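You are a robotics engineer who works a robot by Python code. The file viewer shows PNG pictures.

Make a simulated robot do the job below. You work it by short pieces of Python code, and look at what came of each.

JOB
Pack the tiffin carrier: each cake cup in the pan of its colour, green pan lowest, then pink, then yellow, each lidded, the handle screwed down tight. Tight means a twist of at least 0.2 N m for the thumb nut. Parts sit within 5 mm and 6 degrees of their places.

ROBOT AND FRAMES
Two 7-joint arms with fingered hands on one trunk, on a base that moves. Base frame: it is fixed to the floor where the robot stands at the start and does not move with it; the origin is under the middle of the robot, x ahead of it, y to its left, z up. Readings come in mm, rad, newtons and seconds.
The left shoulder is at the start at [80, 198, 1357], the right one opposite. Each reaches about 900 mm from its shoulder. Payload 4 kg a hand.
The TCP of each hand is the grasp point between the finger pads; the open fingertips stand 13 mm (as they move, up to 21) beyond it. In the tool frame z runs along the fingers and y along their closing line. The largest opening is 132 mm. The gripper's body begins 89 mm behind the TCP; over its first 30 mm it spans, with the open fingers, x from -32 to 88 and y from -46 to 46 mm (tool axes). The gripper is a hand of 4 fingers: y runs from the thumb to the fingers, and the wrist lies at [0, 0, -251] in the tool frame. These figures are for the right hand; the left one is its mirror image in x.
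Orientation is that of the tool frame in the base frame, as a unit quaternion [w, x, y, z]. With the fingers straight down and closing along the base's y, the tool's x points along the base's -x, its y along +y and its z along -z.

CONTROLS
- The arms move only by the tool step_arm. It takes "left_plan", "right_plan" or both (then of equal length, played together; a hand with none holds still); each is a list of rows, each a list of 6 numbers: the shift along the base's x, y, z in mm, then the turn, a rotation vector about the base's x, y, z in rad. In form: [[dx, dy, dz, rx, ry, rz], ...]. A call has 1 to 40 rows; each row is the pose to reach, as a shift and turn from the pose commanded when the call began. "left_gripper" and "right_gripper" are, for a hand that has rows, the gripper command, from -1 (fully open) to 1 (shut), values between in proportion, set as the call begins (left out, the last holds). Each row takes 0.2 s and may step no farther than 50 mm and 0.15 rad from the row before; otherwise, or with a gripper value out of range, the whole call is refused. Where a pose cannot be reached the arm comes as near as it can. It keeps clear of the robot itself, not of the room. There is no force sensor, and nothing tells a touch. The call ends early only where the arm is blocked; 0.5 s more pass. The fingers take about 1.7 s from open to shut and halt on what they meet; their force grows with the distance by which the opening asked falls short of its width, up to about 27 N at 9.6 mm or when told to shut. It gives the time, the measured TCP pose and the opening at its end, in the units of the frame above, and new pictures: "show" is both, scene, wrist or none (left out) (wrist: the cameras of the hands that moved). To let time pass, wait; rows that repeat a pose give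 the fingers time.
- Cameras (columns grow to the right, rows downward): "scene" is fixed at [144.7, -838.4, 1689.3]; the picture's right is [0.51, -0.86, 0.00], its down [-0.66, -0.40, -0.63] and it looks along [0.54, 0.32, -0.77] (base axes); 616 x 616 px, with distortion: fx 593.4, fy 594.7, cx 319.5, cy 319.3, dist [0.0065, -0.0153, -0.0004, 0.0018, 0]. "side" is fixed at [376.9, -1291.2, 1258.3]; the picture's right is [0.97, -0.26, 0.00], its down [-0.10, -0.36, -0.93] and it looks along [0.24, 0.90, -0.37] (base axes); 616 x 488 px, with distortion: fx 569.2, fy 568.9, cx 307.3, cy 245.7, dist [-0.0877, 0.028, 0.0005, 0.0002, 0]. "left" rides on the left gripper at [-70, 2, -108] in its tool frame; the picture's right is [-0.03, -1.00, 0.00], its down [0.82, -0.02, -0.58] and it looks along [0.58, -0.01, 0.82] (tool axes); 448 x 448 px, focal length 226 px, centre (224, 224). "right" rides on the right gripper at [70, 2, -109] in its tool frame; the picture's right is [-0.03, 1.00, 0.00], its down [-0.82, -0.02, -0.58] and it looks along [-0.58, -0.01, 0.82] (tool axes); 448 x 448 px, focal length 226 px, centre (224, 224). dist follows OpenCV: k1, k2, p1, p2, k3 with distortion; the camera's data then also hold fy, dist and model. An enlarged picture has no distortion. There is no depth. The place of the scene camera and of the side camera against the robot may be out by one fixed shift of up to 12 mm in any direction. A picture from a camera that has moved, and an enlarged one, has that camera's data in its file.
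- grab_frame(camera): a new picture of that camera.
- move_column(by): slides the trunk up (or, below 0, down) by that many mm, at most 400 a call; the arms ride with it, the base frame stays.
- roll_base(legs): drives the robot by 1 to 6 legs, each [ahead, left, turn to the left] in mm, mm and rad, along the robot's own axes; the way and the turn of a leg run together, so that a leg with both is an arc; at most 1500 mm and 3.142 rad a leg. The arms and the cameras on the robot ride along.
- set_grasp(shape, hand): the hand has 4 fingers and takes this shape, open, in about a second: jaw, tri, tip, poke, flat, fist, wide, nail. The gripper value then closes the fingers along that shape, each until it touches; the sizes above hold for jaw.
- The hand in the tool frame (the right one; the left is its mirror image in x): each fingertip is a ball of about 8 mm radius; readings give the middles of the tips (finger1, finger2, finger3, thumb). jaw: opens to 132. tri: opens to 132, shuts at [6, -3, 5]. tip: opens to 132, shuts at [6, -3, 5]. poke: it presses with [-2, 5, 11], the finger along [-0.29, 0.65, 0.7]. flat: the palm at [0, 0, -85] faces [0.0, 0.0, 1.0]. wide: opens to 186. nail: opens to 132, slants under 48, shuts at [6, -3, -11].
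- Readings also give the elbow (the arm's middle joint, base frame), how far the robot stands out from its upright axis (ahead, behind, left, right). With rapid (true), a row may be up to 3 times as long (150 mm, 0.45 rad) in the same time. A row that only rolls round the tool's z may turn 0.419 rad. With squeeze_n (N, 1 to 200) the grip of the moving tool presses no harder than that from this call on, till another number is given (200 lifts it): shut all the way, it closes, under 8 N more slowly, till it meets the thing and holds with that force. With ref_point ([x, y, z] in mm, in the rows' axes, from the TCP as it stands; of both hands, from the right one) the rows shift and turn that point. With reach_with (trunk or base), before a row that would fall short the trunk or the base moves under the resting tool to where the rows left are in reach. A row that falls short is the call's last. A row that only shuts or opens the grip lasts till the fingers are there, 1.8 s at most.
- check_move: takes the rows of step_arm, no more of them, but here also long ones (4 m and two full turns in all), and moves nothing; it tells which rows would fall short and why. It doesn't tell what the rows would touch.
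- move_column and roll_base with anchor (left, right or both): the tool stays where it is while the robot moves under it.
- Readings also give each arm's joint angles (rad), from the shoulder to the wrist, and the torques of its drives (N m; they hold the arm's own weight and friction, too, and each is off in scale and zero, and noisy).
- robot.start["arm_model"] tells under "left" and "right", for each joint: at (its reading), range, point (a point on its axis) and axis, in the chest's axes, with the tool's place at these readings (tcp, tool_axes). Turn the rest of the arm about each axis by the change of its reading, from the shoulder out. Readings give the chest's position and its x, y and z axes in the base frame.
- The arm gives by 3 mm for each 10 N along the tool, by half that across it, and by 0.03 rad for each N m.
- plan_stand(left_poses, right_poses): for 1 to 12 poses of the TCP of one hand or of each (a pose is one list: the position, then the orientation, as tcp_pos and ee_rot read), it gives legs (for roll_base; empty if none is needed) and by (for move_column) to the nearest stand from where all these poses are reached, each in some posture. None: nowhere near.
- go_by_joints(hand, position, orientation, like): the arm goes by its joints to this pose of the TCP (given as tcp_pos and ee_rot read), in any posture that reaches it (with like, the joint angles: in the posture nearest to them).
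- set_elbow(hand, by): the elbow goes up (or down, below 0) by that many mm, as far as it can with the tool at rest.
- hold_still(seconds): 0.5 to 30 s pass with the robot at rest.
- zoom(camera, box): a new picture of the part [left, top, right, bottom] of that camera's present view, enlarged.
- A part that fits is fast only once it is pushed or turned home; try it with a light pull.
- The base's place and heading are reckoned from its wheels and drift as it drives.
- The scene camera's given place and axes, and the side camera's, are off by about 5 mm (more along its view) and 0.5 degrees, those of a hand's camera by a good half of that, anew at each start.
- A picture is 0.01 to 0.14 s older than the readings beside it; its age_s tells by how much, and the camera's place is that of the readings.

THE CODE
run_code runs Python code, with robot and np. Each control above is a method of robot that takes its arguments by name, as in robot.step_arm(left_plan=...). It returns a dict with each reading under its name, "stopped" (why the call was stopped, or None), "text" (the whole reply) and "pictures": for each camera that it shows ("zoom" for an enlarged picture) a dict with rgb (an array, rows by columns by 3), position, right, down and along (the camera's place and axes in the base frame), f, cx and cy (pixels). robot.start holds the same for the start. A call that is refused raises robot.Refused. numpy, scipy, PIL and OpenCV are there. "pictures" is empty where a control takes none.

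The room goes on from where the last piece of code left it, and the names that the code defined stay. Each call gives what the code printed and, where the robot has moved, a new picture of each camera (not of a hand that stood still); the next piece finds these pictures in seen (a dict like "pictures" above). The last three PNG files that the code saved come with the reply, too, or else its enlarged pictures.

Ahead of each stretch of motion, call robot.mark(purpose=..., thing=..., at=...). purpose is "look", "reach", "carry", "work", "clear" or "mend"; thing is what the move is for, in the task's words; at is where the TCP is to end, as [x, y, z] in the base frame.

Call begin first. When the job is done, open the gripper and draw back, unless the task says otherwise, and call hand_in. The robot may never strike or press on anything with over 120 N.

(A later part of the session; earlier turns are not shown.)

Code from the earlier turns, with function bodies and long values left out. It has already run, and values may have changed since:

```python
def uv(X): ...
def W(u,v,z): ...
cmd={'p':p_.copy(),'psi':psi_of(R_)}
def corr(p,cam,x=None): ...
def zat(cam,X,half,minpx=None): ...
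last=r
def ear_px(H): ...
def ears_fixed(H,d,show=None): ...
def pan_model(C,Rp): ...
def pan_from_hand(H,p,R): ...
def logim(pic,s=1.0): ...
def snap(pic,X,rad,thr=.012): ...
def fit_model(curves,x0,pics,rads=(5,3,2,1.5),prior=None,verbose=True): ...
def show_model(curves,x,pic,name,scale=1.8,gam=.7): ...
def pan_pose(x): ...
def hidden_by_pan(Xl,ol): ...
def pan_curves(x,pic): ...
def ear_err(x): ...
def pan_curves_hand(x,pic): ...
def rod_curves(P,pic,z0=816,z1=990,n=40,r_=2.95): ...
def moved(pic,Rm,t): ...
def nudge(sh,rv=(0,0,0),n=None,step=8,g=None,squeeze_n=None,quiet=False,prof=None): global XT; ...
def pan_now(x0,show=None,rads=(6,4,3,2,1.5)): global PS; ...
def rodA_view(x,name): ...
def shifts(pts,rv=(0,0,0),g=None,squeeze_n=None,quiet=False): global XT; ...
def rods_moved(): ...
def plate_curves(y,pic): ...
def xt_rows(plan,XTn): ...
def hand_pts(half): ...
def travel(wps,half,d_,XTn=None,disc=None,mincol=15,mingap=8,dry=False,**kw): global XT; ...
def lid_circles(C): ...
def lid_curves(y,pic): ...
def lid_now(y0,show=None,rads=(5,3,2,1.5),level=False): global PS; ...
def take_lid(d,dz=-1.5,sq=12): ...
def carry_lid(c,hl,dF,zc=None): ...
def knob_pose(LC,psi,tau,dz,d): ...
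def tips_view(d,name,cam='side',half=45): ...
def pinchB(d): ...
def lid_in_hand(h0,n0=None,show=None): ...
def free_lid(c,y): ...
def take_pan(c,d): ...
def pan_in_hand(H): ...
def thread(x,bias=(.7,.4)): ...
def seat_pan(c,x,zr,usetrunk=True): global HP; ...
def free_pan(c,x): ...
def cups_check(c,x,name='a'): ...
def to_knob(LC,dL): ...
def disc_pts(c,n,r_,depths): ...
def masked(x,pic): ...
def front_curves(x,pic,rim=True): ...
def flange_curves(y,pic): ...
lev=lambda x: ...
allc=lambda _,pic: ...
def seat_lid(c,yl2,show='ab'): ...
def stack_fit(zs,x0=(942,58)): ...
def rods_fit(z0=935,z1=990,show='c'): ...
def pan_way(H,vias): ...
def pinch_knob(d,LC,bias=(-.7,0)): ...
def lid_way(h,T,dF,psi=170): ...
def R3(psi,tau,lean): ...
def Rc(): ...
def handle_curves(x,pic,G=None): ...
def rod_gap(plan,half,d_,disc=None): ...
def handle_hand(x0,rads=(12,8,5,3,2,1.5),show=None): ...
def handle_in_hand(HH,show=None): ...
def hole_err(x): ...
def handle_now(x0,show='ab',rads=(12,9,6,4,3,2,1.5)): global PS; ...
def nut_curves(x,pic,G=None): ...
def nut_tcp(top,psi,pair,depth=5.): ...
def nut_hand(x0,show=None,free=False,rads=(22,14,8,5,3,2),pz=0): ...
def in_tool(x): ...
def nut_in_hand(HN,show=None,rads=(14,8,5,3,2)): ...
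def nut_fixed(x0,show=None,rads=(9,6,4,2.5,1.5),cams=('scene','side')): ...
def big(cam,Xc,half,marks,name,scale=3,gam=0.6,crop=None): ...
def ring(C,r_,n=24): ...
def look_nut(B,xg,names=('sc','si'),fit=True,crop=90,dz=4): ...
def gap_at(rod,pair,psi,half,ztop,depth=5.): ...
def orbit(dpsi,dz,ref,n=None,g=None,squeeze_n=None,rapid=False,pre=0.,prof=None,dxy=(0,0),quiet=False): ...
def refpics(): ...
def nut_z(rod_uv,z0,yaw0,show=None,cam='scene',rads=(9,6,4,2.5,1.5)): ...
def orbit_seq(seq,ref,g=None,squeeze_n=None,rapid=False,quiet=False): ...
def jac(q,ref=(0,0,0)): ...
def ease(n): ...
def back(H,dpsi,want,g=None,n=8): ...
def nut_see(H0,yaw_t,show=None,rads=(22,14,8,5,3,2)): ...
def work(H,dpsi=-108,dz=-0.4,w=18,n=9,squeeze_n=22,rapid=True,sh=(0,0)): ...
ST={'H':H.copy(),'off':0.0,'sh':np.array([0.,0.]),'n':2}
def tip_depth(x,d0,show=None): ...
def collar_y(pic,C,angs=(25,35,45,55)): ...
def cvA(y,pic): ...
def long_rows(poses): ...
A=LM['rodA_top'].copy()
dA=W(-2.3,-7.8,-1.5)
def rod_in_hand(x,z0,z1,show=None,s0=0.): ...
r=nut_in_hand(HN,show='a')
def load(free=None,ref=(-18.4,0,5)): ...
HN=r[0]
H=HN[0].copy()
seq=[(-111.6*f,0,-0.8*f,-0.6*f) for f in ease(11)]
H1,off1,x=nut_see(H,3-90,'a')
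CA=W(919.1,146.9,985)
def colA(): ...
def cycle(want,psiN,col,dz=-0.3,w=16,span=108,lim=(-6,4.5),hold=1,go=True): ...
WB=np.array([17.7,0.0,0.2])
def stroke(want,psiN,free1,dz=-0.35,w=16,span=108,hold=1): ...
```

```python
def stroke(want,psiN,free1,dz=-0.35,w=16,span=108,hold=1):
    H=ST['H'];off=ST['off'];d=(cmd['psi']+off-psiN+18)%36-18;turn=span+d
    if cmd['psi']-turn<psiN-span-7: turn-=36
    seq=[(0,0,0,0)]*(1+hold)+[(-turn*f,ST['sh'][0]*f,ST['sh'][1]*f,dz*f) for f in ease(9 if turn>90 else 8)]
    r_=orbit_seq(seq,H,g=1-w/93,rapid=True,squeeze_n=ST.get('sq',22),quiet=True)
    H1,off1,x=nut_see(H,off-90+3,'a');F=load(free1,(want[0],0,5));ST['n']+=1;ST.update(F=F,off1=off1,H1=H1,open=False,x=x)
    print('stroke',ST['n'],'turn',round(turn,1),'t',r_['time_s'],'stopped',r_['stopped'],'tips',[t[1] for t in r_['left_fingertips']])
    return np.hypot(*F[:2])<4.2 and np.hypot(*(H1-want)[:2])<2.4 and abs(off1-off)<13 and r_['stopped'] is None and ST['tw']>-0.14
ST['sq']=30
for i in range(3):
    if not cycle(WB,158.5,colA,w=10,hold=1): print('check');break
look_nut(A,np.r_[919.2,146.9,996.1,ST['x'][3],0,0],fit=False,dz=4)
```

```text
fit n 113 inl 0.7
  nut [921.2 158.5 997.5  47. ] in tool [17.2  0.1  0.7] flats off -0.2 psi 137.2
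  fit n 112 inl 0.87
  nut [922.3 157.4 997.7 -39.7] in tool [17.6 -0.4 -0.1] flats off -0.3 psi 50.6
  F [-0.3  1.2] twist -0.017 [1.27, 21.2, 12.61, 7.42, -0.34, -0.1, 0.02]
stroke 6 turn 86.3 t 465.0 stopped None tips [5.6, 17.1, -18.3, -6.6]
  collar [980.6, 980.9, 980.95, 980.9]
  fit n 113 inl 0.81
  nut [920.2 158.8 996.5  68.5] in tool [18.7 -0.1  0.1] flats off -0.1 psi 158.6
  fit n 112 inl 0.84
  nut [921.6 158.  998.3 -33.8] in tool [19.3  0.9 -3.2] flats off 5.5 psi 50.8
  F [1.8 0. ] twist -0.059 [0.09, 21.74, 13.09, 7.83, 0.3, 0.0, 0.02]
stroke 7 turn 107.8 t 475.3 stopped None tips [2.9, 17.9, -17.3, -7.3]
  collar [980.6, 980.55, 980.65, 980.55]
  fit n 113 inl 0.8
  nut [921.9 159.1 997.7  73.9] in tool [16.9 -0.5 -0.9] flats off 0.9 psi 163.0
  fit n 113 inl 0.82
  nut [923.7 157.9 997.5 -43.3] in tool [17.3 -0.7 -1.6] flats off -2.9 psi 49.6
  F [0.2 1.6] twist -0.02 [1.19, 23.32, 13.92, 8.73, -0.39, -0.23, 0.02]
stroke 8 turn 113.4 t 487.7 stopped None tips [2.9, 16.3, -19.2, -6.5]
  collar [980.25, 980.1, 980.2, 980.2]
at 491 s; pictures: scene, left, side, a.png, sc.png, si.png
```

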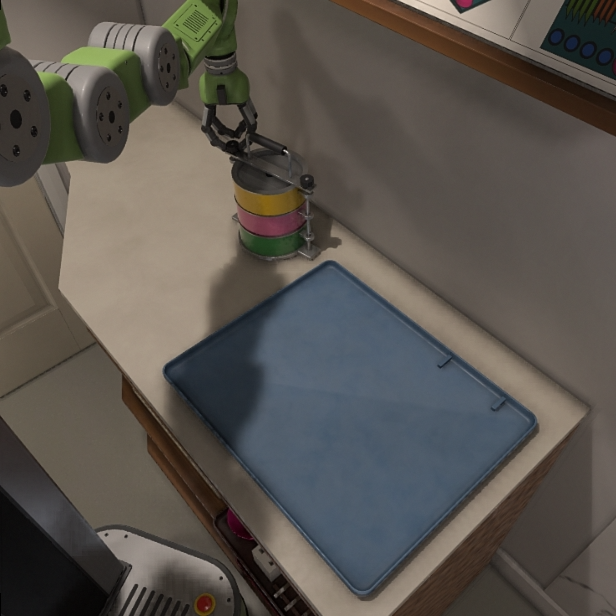

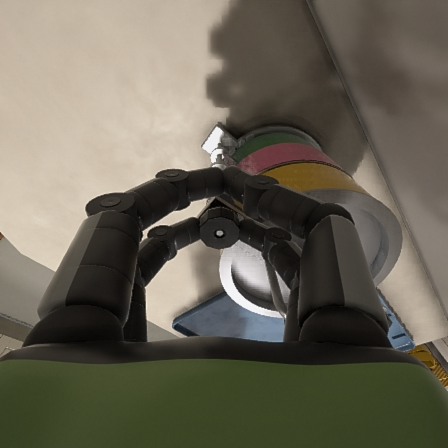

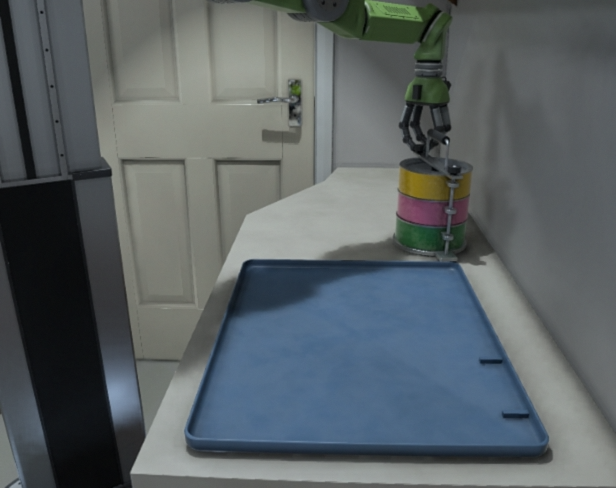

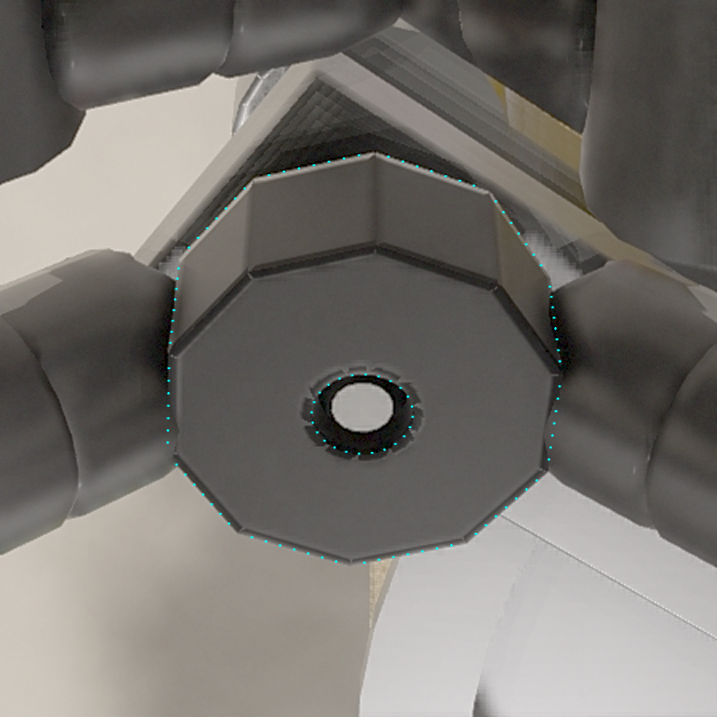

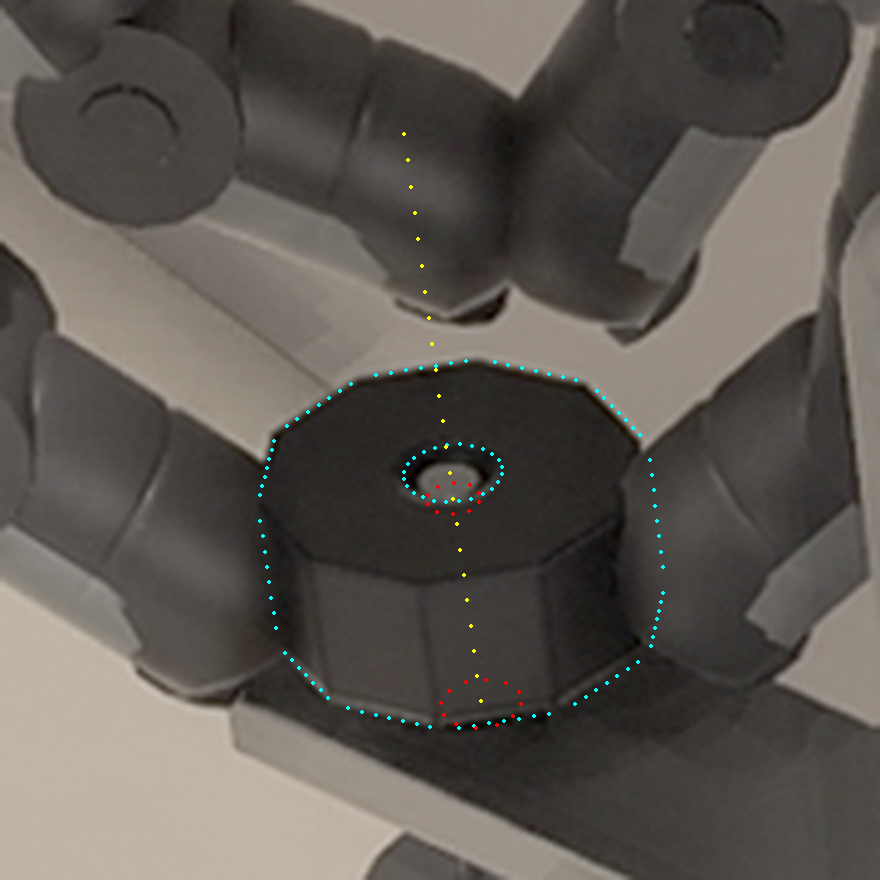

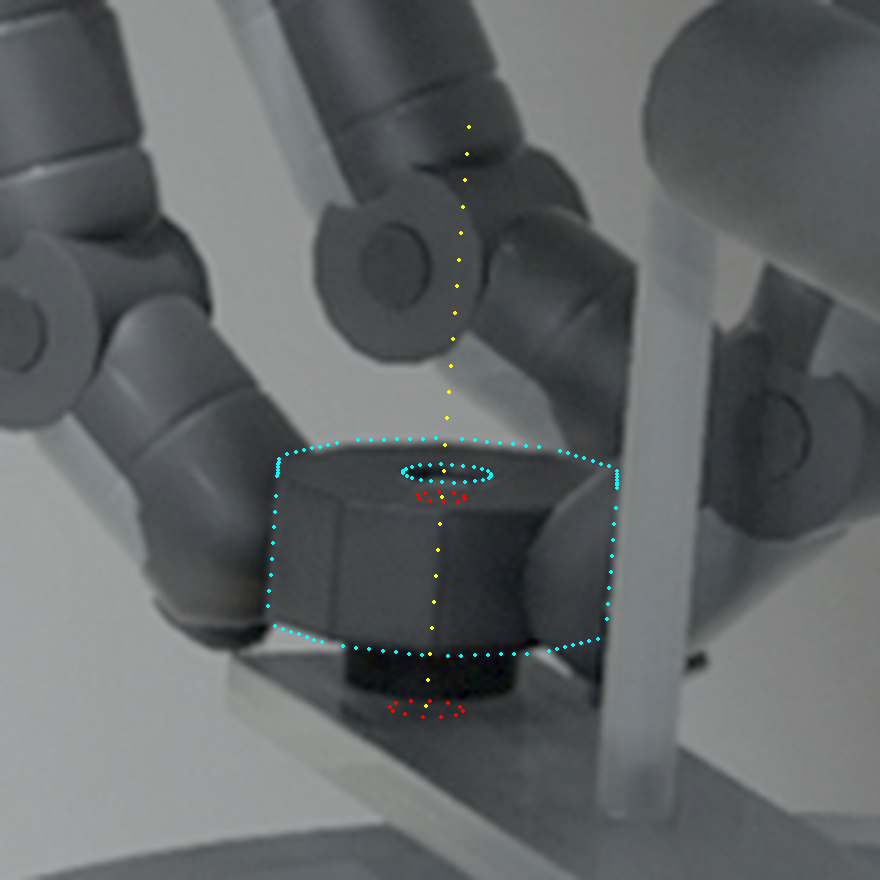

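```python
WB=np.array([17.8,0.0,0.7]);ST['sq']=26
def far_pic(name):
    look_nut(A,np.r_[919.2,146.9,996.1,ST['x'][3],0,0],fit=False,dz=4)
for i in range(4):
    if not cycle(WB,158.5,colA,w=13,hold=1): print('check');break
look_nut(A,np.r_[919.2,146.9,994.9,ST['x'][3],0,0],fit=False,dz=4)
```

```text
fit n 113 inl 0.8
  nut [920.1 158.2 997.6  64.8] in tool [17.5 -0.5  0.3] flats off 0.1 psi 154.7
  fit n 112 inl 0.84
  nut [922.7 159.5 997.7 -36.8] in tool [18.5 -0.3  0.1] flats off 2.7 psi 50.5
  F [-0.6  0.7] twist -0.029 [1.15, 21.01, 12.3, 7.36, -0.27, 0.02, 0.01]
stroke 9 turn 104.2 t 502.9 stopped None tips [3.7, 16.9, -18.1, -8.3]
  collar [979.85, 979.75, 979.9, 979.75]
  fit n 113 inl 0.83
  nut [920.9 157.1 997.7  71. ] in tool [19.   1.   1.7] flats off -0.3 psi 161.3
  fit n 113 inl 0.82
  nut [922.3 157.8 996.3 -31.3] in tool [19.2  1.   0.4] flats off 8.3 psi 50.4
  F [2.9 0.8] twist -0.056 [0.02, 22.44, 12.9, 8.15, 0.32, -0.23, 0.03]
stroke 10 turn 110.3 t 513.2 stopped None tips [2.6, 18.4, -17.3, -7.6]
  collar [979.5, 979.5, 979.5, 979.75]
  fit n 113 inl 0.84
  nut [921.4 159.1 997.3  76.1] in tool [17.8 -0.2  0.1] flats off 3.1 psi 163.0
  fit n 112 inl 0.86
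  nut [922.2 158.8 996.  -40.5] in tool [18.1 -0.1  0.1] flats off 2.1 psi 47.4
  F [2.1 0.8] twist 0.027 [0.43, 21.6, 12.37, 7.52, 0.24, -0.19, 0.1]
stroke 11 turn 115.6 t 525.2 stopped None tips [4.1, 17.4, -18.4, -8.1]
  collar [979.1, 979.35, 979.15, 979.4]
  fit n 113 inl 0.77
  nut [921.1 158.8 995.8  67.8] in tool [17.4 -0.5  1.4] flats off -0.1 psi 157.8
  fit n 113 inl 0.85
  nut [922.3 158.2 995.5 -34.2] in tool [17.9 -0.3  0.2] flats off 5.6 psi 50.2
  F [1.1 2.8] twist -0.019 [1.77, 21.18, 11.97, 7.79, -0.29, -0.54, 0.02]
stroke 12 turn 107.0 t 535.4 stopped None tips [2.3, 18.3, -17.8, -9.4]
  collar [979.1, 979.0, 979.15, 979.05]
at 535 s; pictures: scene, side, a.png, sc.png, si.png
```

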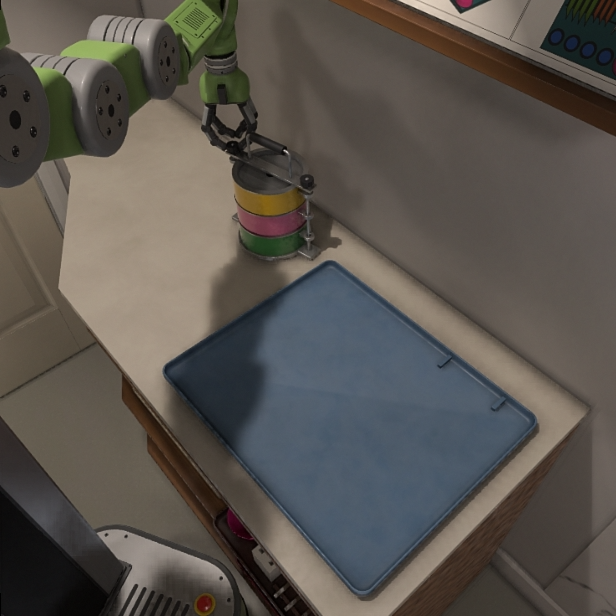

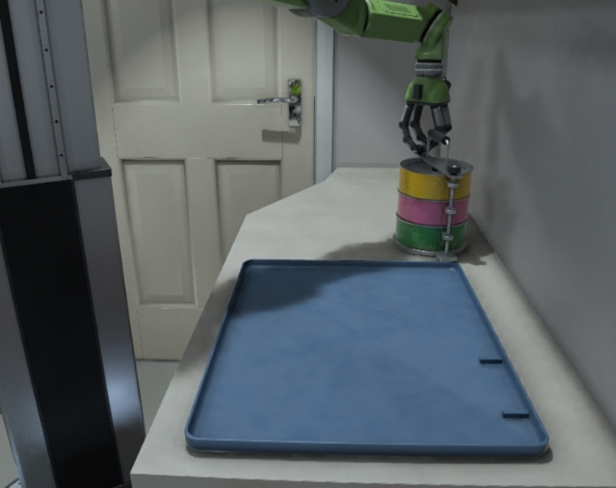

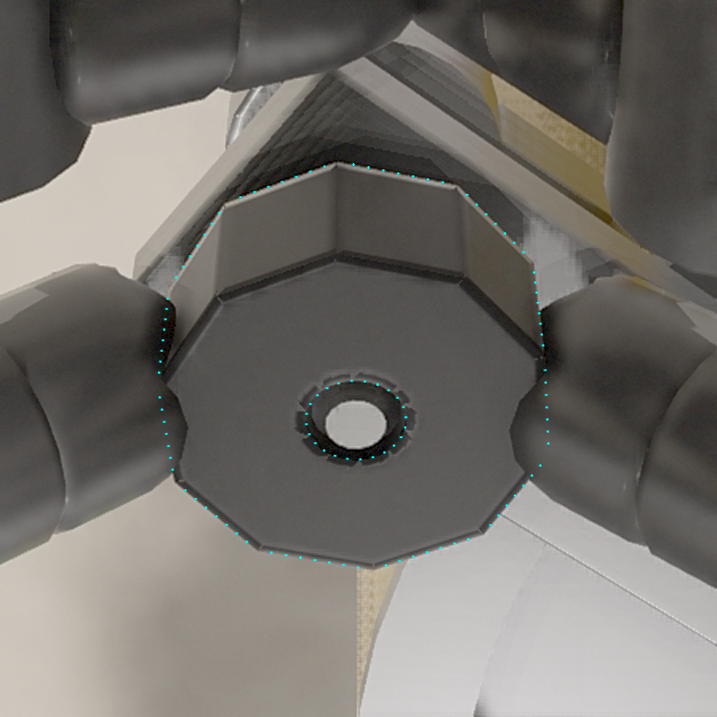

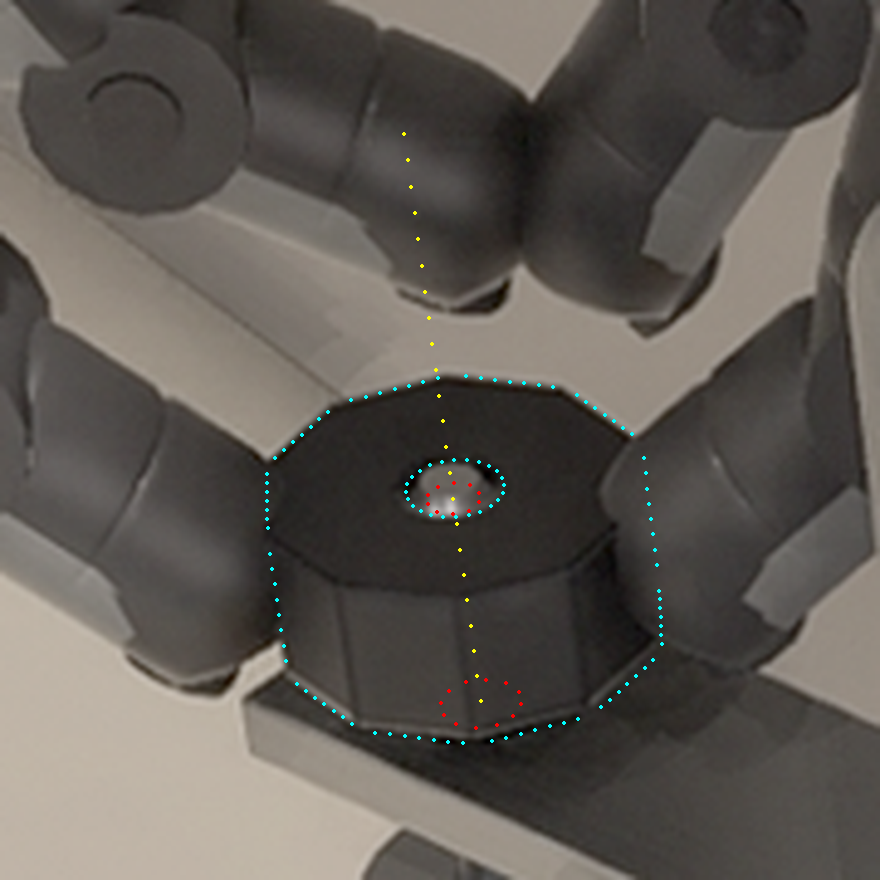

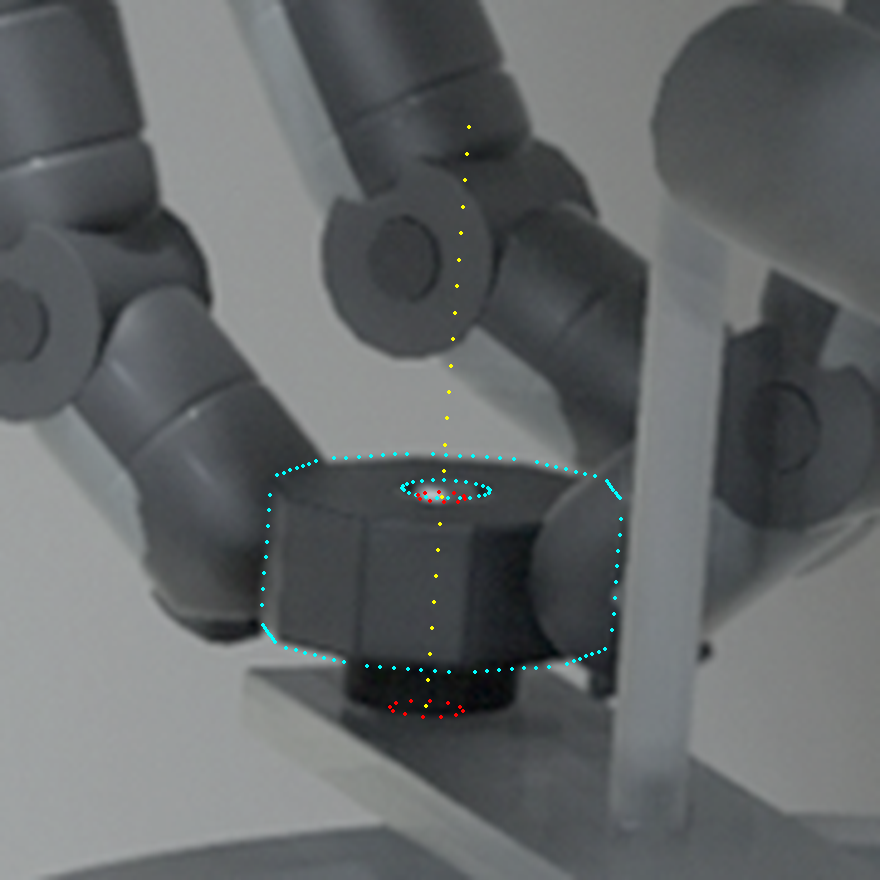

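```python
def part(deg,want,first=False,w=10,dz=None,sq=200,sh=(0,0)):
    H=ST['H'];dz=-deg/360 if dz is None else dz;n=int(np.ceil(deg/8.4))
    seq=([(0,0,0,0)]*2 if first else [])+[(-deg*f,sh[0]*f,sh[1]*f,dz*f) for f in np.arange(1,n+1)/n]
    r_=orbit_seq(seq,H,g=(1-w/93) if first else None,squeeze_n=sq if first else None,quiet=True)
    o0=ST['off'] if first else ST['off1']
    H1,off1,x=nut_see(H if first else ST['H1'],o0-90+3,'a');F=load(None,(want[0],0,5));ST.update(F=F,off1=off1,H1=H1,open=False,x=x)
    lag=(off1-o0+12)%36-12
    print('part',deg,'psi',round(cmd['psi'],1),'lag',round(lag,1),'t',r_['time_s'],r_['stopped'],'tips',r_['left_fingertips'])
    return lag<7 and ST['tw']>-0.12 and np.hypot(*F)<4.2 and np.hypot(*(H1-want)[:2])<2.4
WB=np.array([17.8,0.0,-0.1])
if cycle(WB,158.5,colA,go=False):
    tot=108+(cmd['psi']+ST['off']-158.5+18)%36-18
    for i in range(2):
        if not part(tot/2,WB,first=(i==0)): print('check');break
print(colA())
look_nut(A,np.r_[919.2,146.9,994.6,ST['x'][3],0,0],fit=False,dz=4)
```

```text
fit n 113 inl 0.81
  nut [920.8 158.9 996.1  73.5] in tool [17.6 -0.9  0.1] flats off 0.4 psi 163.0
  fit n 110 inl 0.76
  nut [922.4 158.  995.9  13.7] in tool [18.3 -0.1 -0.7] flats off -2.8 psi 106.5
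  F [-0.9  2.6] twist -0.003 [2.43, 20.95, 12.71, 7.72, -0.54, -0.37, 0.05]
part 56.469923631713385 psi 106.5 lag -3.3 t 545.4 None tips [[-17.9, 3.3, -2.1], [18.2, 17.1, 4.0], [18.3, -18.0, 3.3], [-17.8, -7.3, -0.4]]
  fit n 112 inl 0.83
  nut [922.2 158.5 995.8 -44.3] in tool [18.1 -0.4 -1.1] flats off -4.2 psi 49.9
  F [0.3 3.8] twist -0.145 [2.44, 22.56, 12.76, 7.8, -0.7, -0.71, -0.13]
part 56.469923631713385 psi 50.1 lag -1.4 t 548.6 None tips [[-17.9, 3.3, -2.1], [18.2, 17.1, 4.0], [18.3, -18.0, 3.3], [-17.8, -7.3, -0.4]]
check
[978.75, 978.65, 978.7, 978.65]
at 552 s; pictures: scene, side, a.png, sc.png, si.png
```

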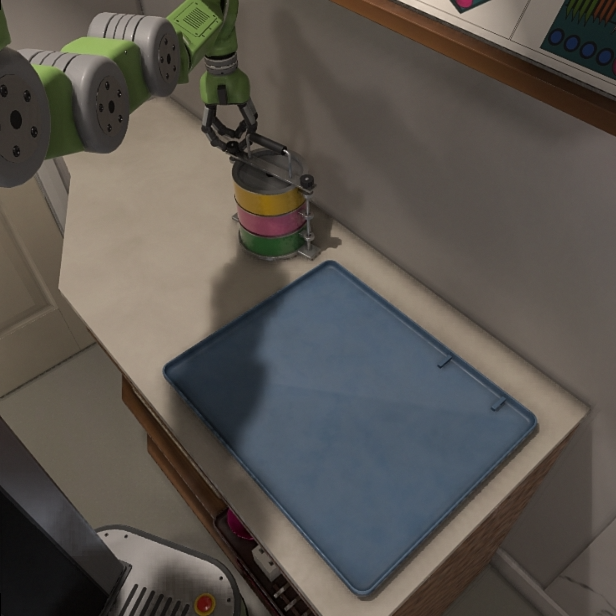

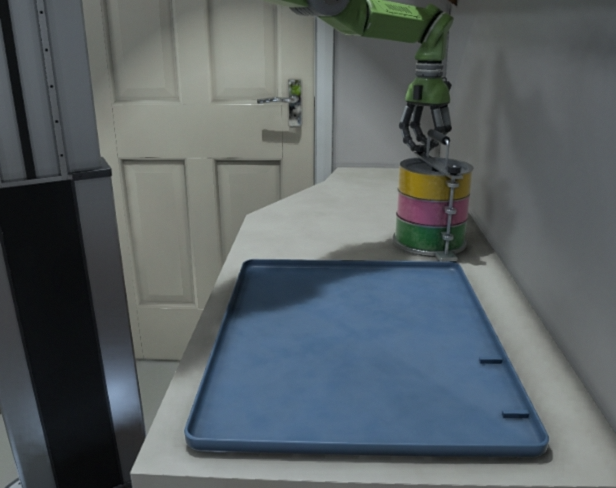

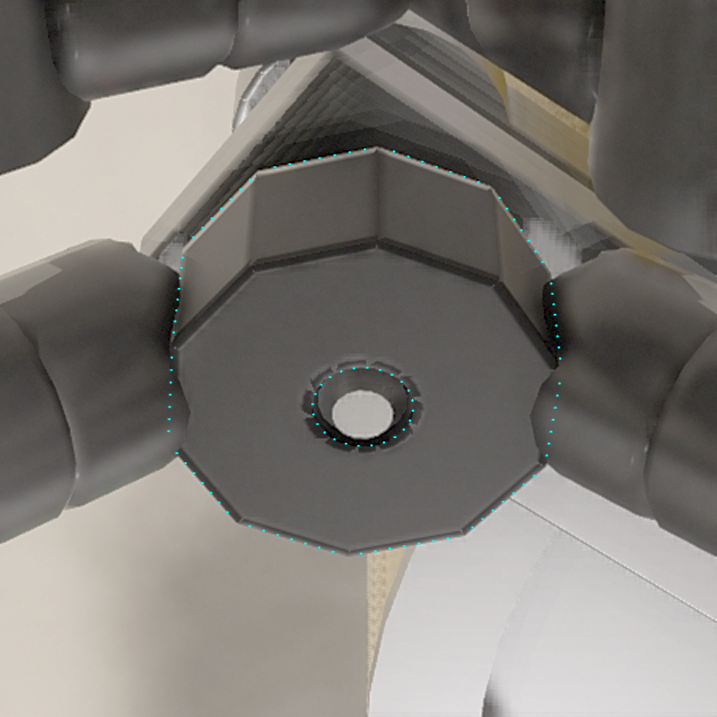

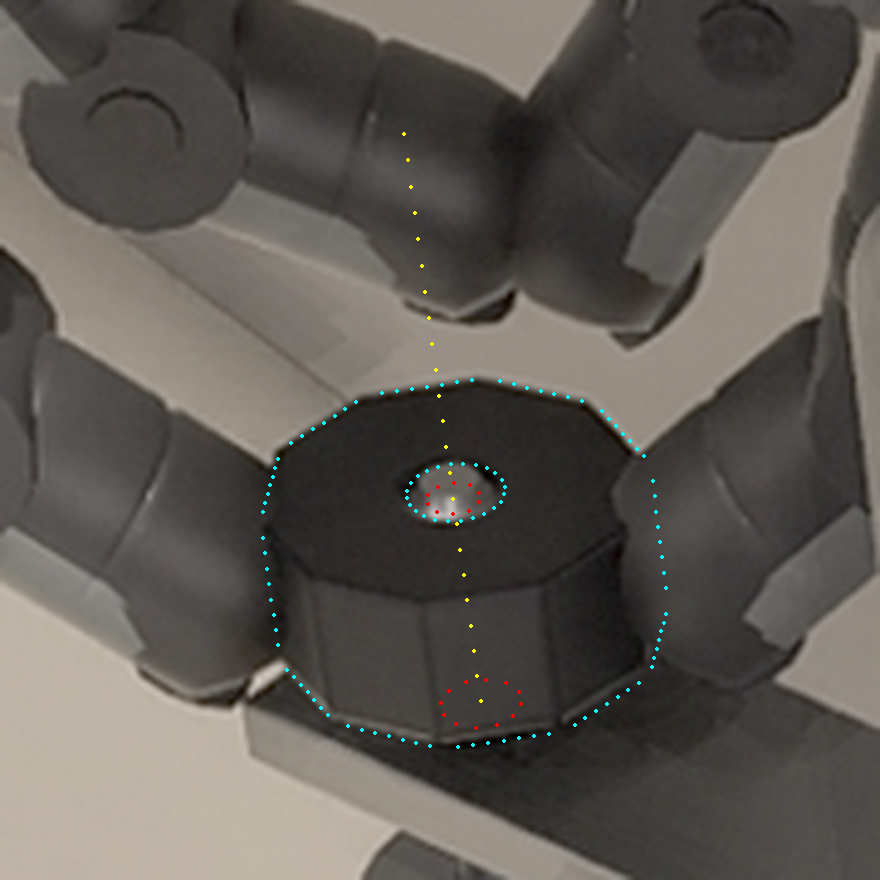

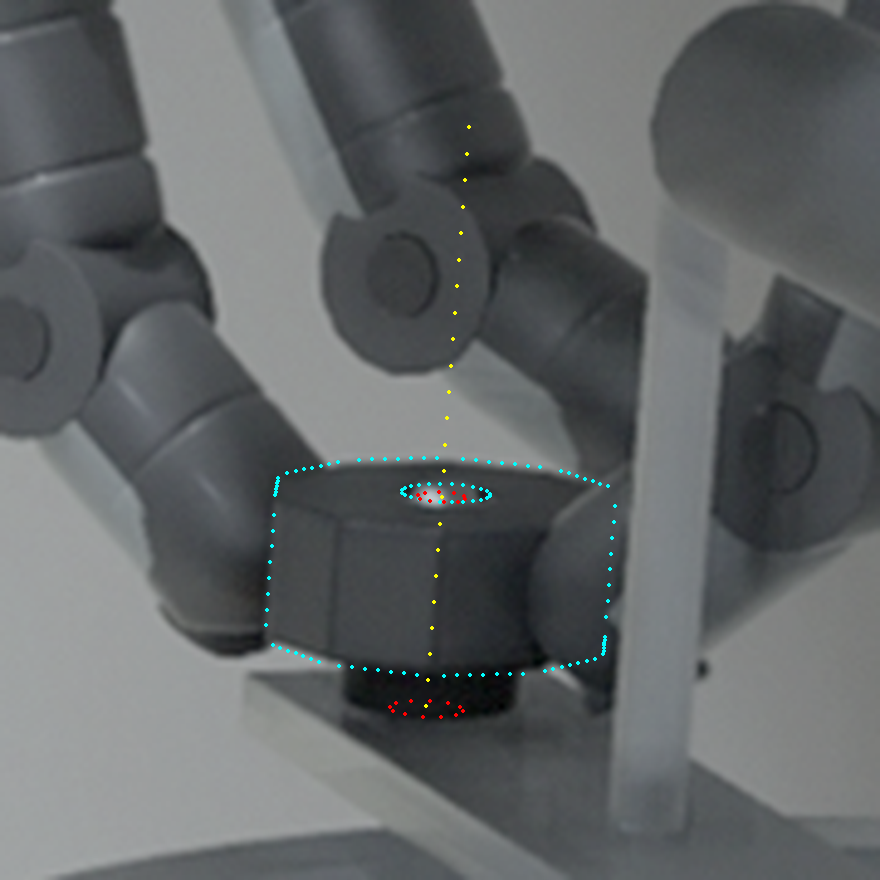

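```python
def part(deg,want,first=False,w=10,dz=None,sq=200,sh=(0,0),lim=-0.12):
    H=ST['H'];dz=-deg/360 if dz is None else dz;n=int(np.ceil(deg/8.4))
    seq=([(0,0,0,0)]*2 if first else [])+[(-deg*f,sh[0]*f,sh[1]*f,dz*f) for f in np.arange(1,n+1)/n]
    r_=orbit_seq(seq,H,g=(1-w/93) if first else None,squeeze_n=sq if first else None,quiet=True)
    o0=ST['off'] if first else ST['off1']
    H1,off1,x=nut_see(H if first else ST['H1'],o0-90+3,'a');F=load(None,(want[0],0,5));ST.update(F=F,off1=off1,H1=H1,open=False,x=x)
    lag=(off1-o0+12)%36-12
    print('part',round(deg),'psi',round(cmd['psi'],1),'lag',round(lag,1),'t',r_['time_s'],r_['stopped'],'tips',r_['left_fingertips'])
    return lag<7 and ST['tw']>lim and np.hypot(*F)<4.2 and np.hypot(*(H1-want)[:2])<2.4
WB=np.array([17.8,0.0,-0.4])
if cycle(WB,158.5,colA,go=False):
    print(last['left_joint torques'])
    part(25,WB,first=True,sh=(0,-0.4))
```

```text
fit n 113 inl 0.75
  nut [920.9 159.1 995.2  63.9] in tool [18.7  1.  -0.5] flats off -0.4 psi 154.2
[0.49, 19.07, 11.95, 7.08, -0.12, 0.14, 0.06]
  fit n 112 inl 0.74
  nut [921.6 157.7 994.6  41.4] in tool [19.2  0.9 -1.1] flats off 2.5 psi 128.9
  F [2.2 1.5] twist -0.063 [0.62, 19.97, 12.03, 7.53, 0.06, -0.28, 0.04]
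part 25 psi 128.8 lag 2.9 t 562.6 None tips [[-18.2, 4.1, 0.2], [17.7, 17.8, 4.5], [17.6, -15.6, 4.3], [-17.6, -6.7, 0.9]]
at 564 s; pictures: scene, left, side, a.png
```

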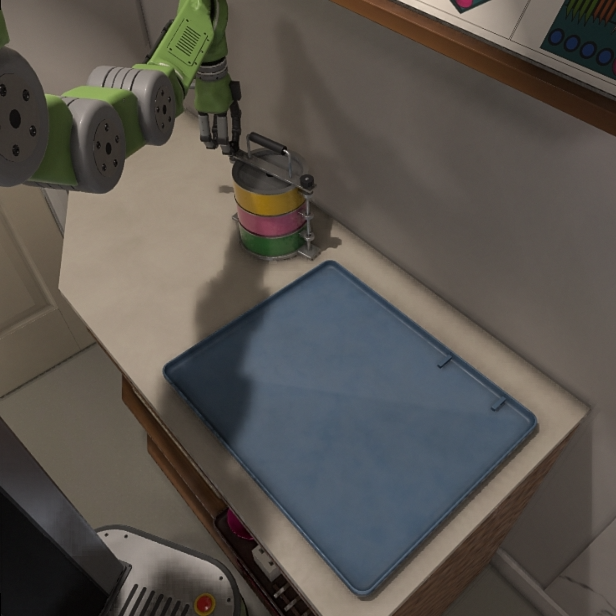

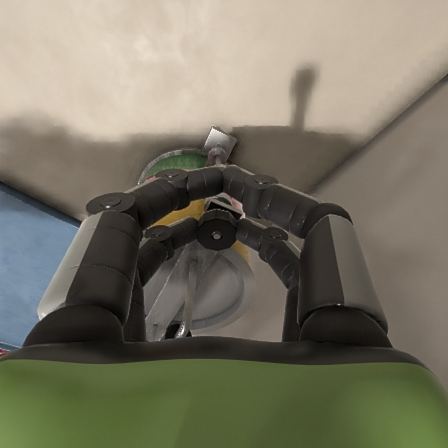

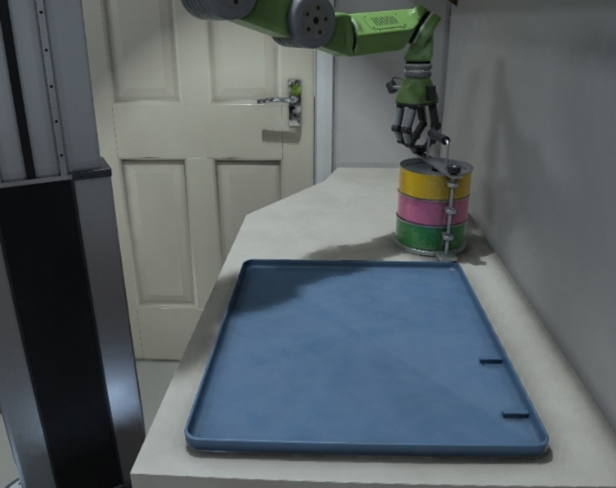

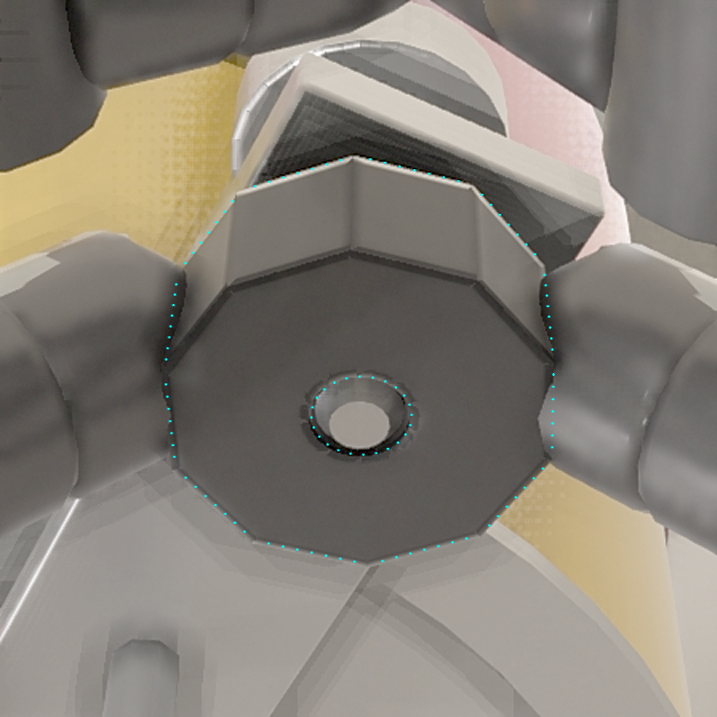

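```python
for i in range(3):
    ok=part(27.5,WB,sh=tuple(-0.3*ST['F']),lim=-0.2)
    if not ok: print('check');break
print(colA())
look_nut(A,np.r_[919.2,146.9,994.3,ST['x'][3],0,0],fit=False,dz=4)
```

```text
fit n 110 inl 0.67
  nut [921.3 158.6 994.5  14.7] in tool [17.4  1.6 -0.9] flats off 3.2 psi 101.5
  F [-0.4 -0.1] twist -0.078 [0.9, 20.37, 12.32, 7.59, 0.04, 0.18, -0.03]
part 28 psi 101.3 lag 0.7 t 567.6 None tips [[-18.2, 4.1, 0.2], [17.7, 17.8, 4.5], [17.9, -17.5, 3.7], [-17.6, -6.7, 0.9]]
  fit n 107 inl 0.8
  nut [923.1 158.1 996.4 -12.5] in tool [18.5  0.8 -1.4] flats off 3.8 psi 73.7
  F [-1.1 -3.1] twist -0.061 [-0.29, 20.83, 11.77, 6.94, 0.5, 0.87, -0.01]
part 28 psi 73.8 lag 0.5 t 570.5 None tips [[-18.2, 4.1, 0.2], [17.7, 17.8, 4.5], [17.9, -17.5, 3.7], [-17.6, -6.7, 0.9]]
  fit n 112 inl 0.77
  nut [922.9 157.4 994.1 -39.4] in tool [19.   0.8 -1.4] flats off 4.1 psi 46.5
  F [2.8 0.2] twist -0.079 [-0.25, 22.2, 12.79, 7.48, 0.4, -0.12, 0.01]
part 28 psi 46.3 lag 0.3 t 573.3 None tips [[-18.2, 4.1, 0.2], [17.7, 17.8, 4.5], [17.2, -16.0, 3.5], [-17.6, -6.7, 0.9]]
[978.7, 978.65, 978.45, 978.7]
at 576 s; pictures: scene, left, side, a.png, sc.png, si.png
```

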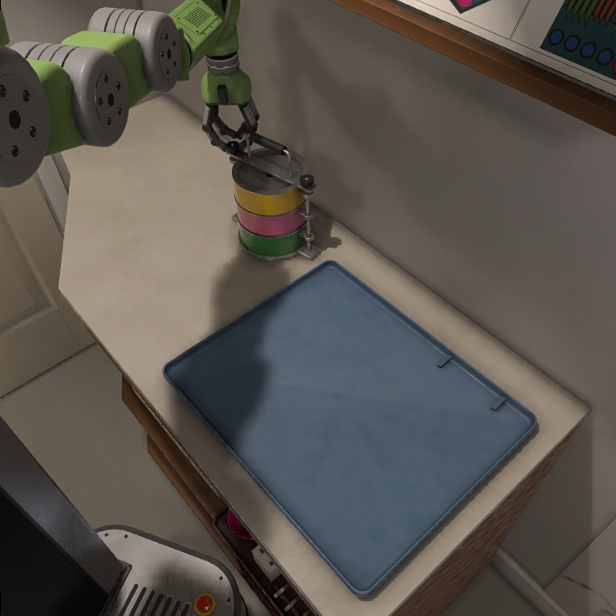

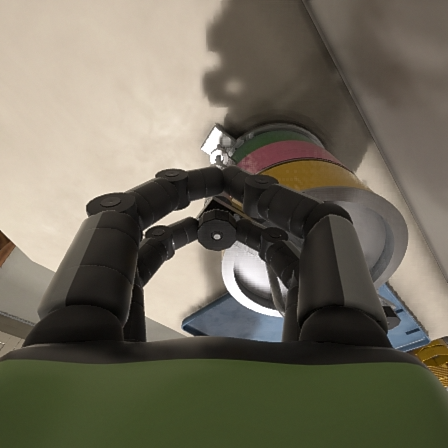

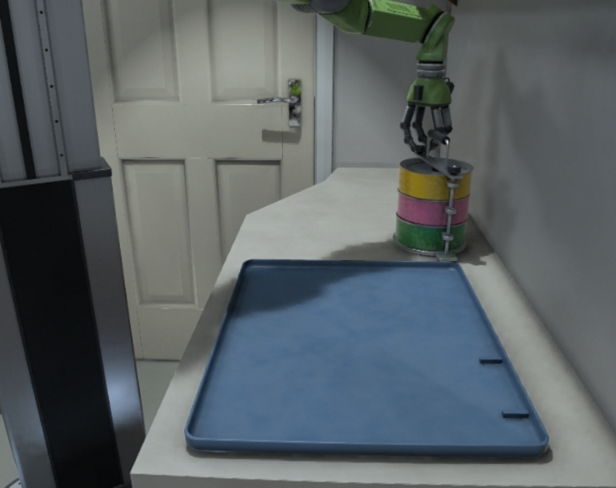

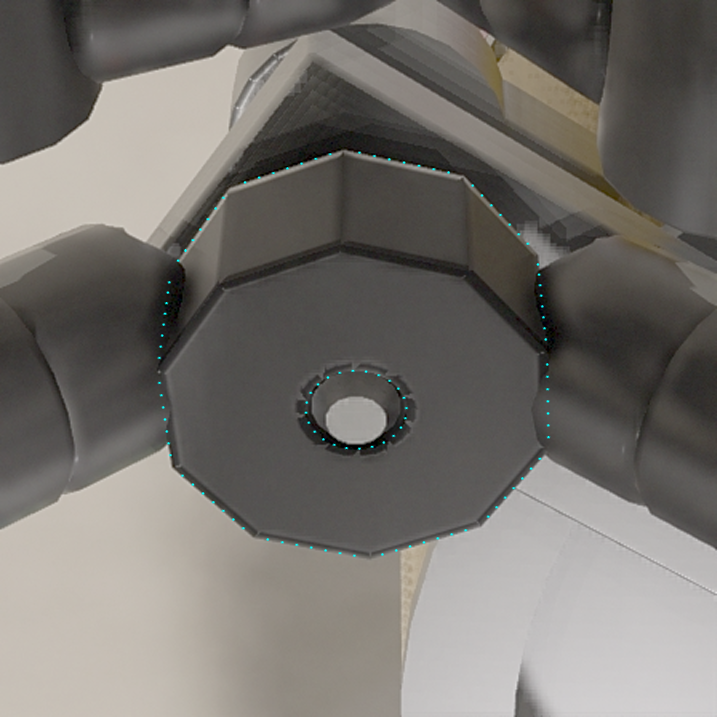

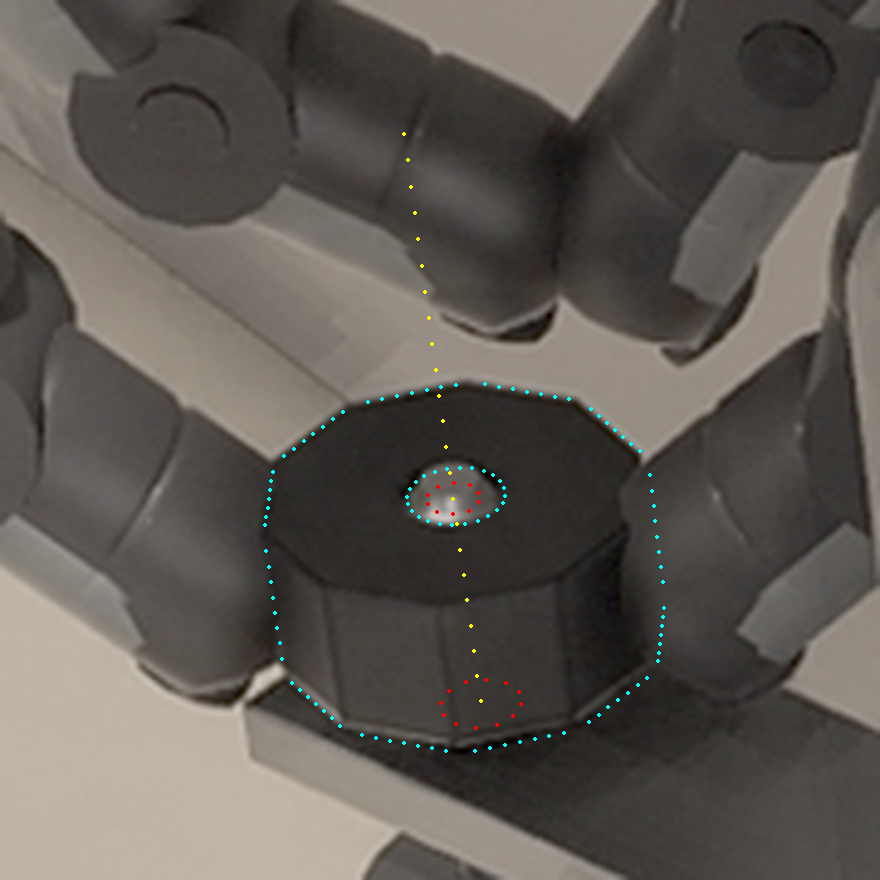

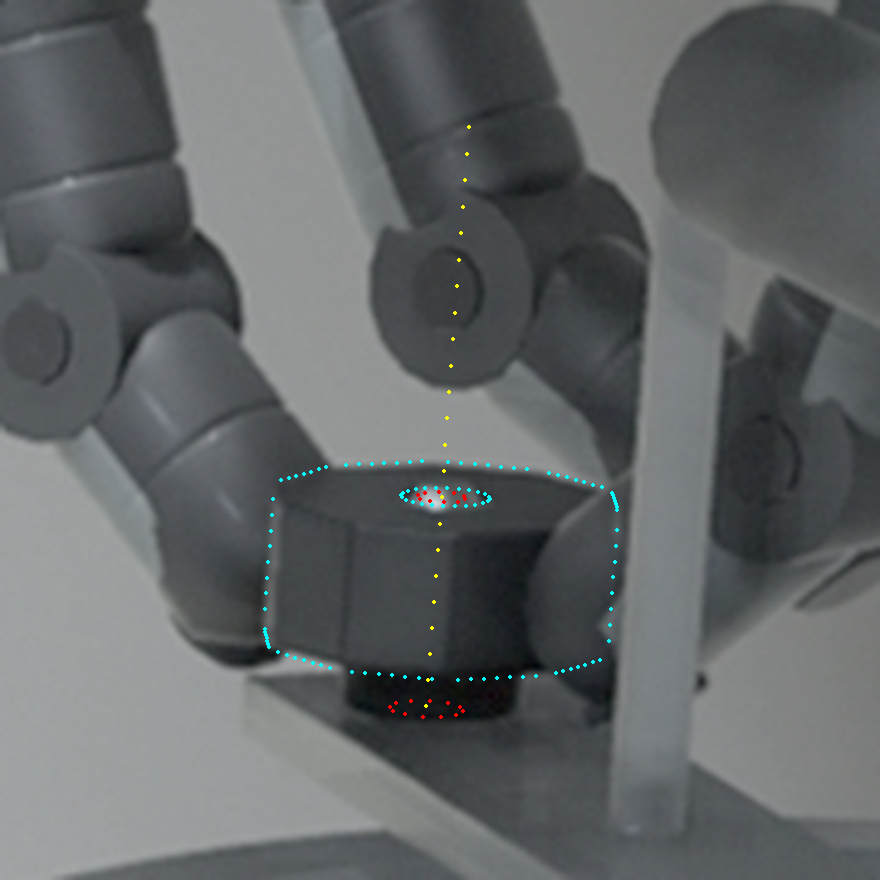

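```python
WB=np.array([17.8,0.2,-0.3])
if cycle(WB,158.5,colA,go=False):
    tot=108+(cmd['psi']+ST['off']-158.5+18)%36-18
    for i in range(3):
        if not part(tot/3,WB,first=(i==0),sh=(0,-0.3) if i==0 else tuple(-0.15*ST['F']),lim=-0.17): print('check');break
print(colA())
look_nut(A,np.r_[919.2,146.9,994.0,ST['x'][3],0,0],fit=False,dz=4)
```

```text
fit n 113 inl 0.81
  nut [921.5 158.4 994.8  68.7] in tool [18.6  0.2  0.3] flats off 0.2 psi 158.5
  fit n 112 inl 0.73
  nut [923.2 157.9 994.9  43.7] in tool [18.9  0.1 -0.7] flats off 11.0 psi 122.7
  F [ 1.5 -0.4] twist -0.064 [-0.12, 20.22, 12.53, 7.68, 0.26, 0.14, 0.01]
part 36 psi 122.4 lag 10.8 t 588.0 None tips [[-18.0, 2.3, -0.7], [18.2, 18.2, 4.0], [18.0, -16.7, 3.9], [-18.0, -8.1, 1.1]]
check
[978.35, 978.65, 978.45, 978.25]
at 591 s; pictures: scene, left, side, a.png, sc.png, si.png
```

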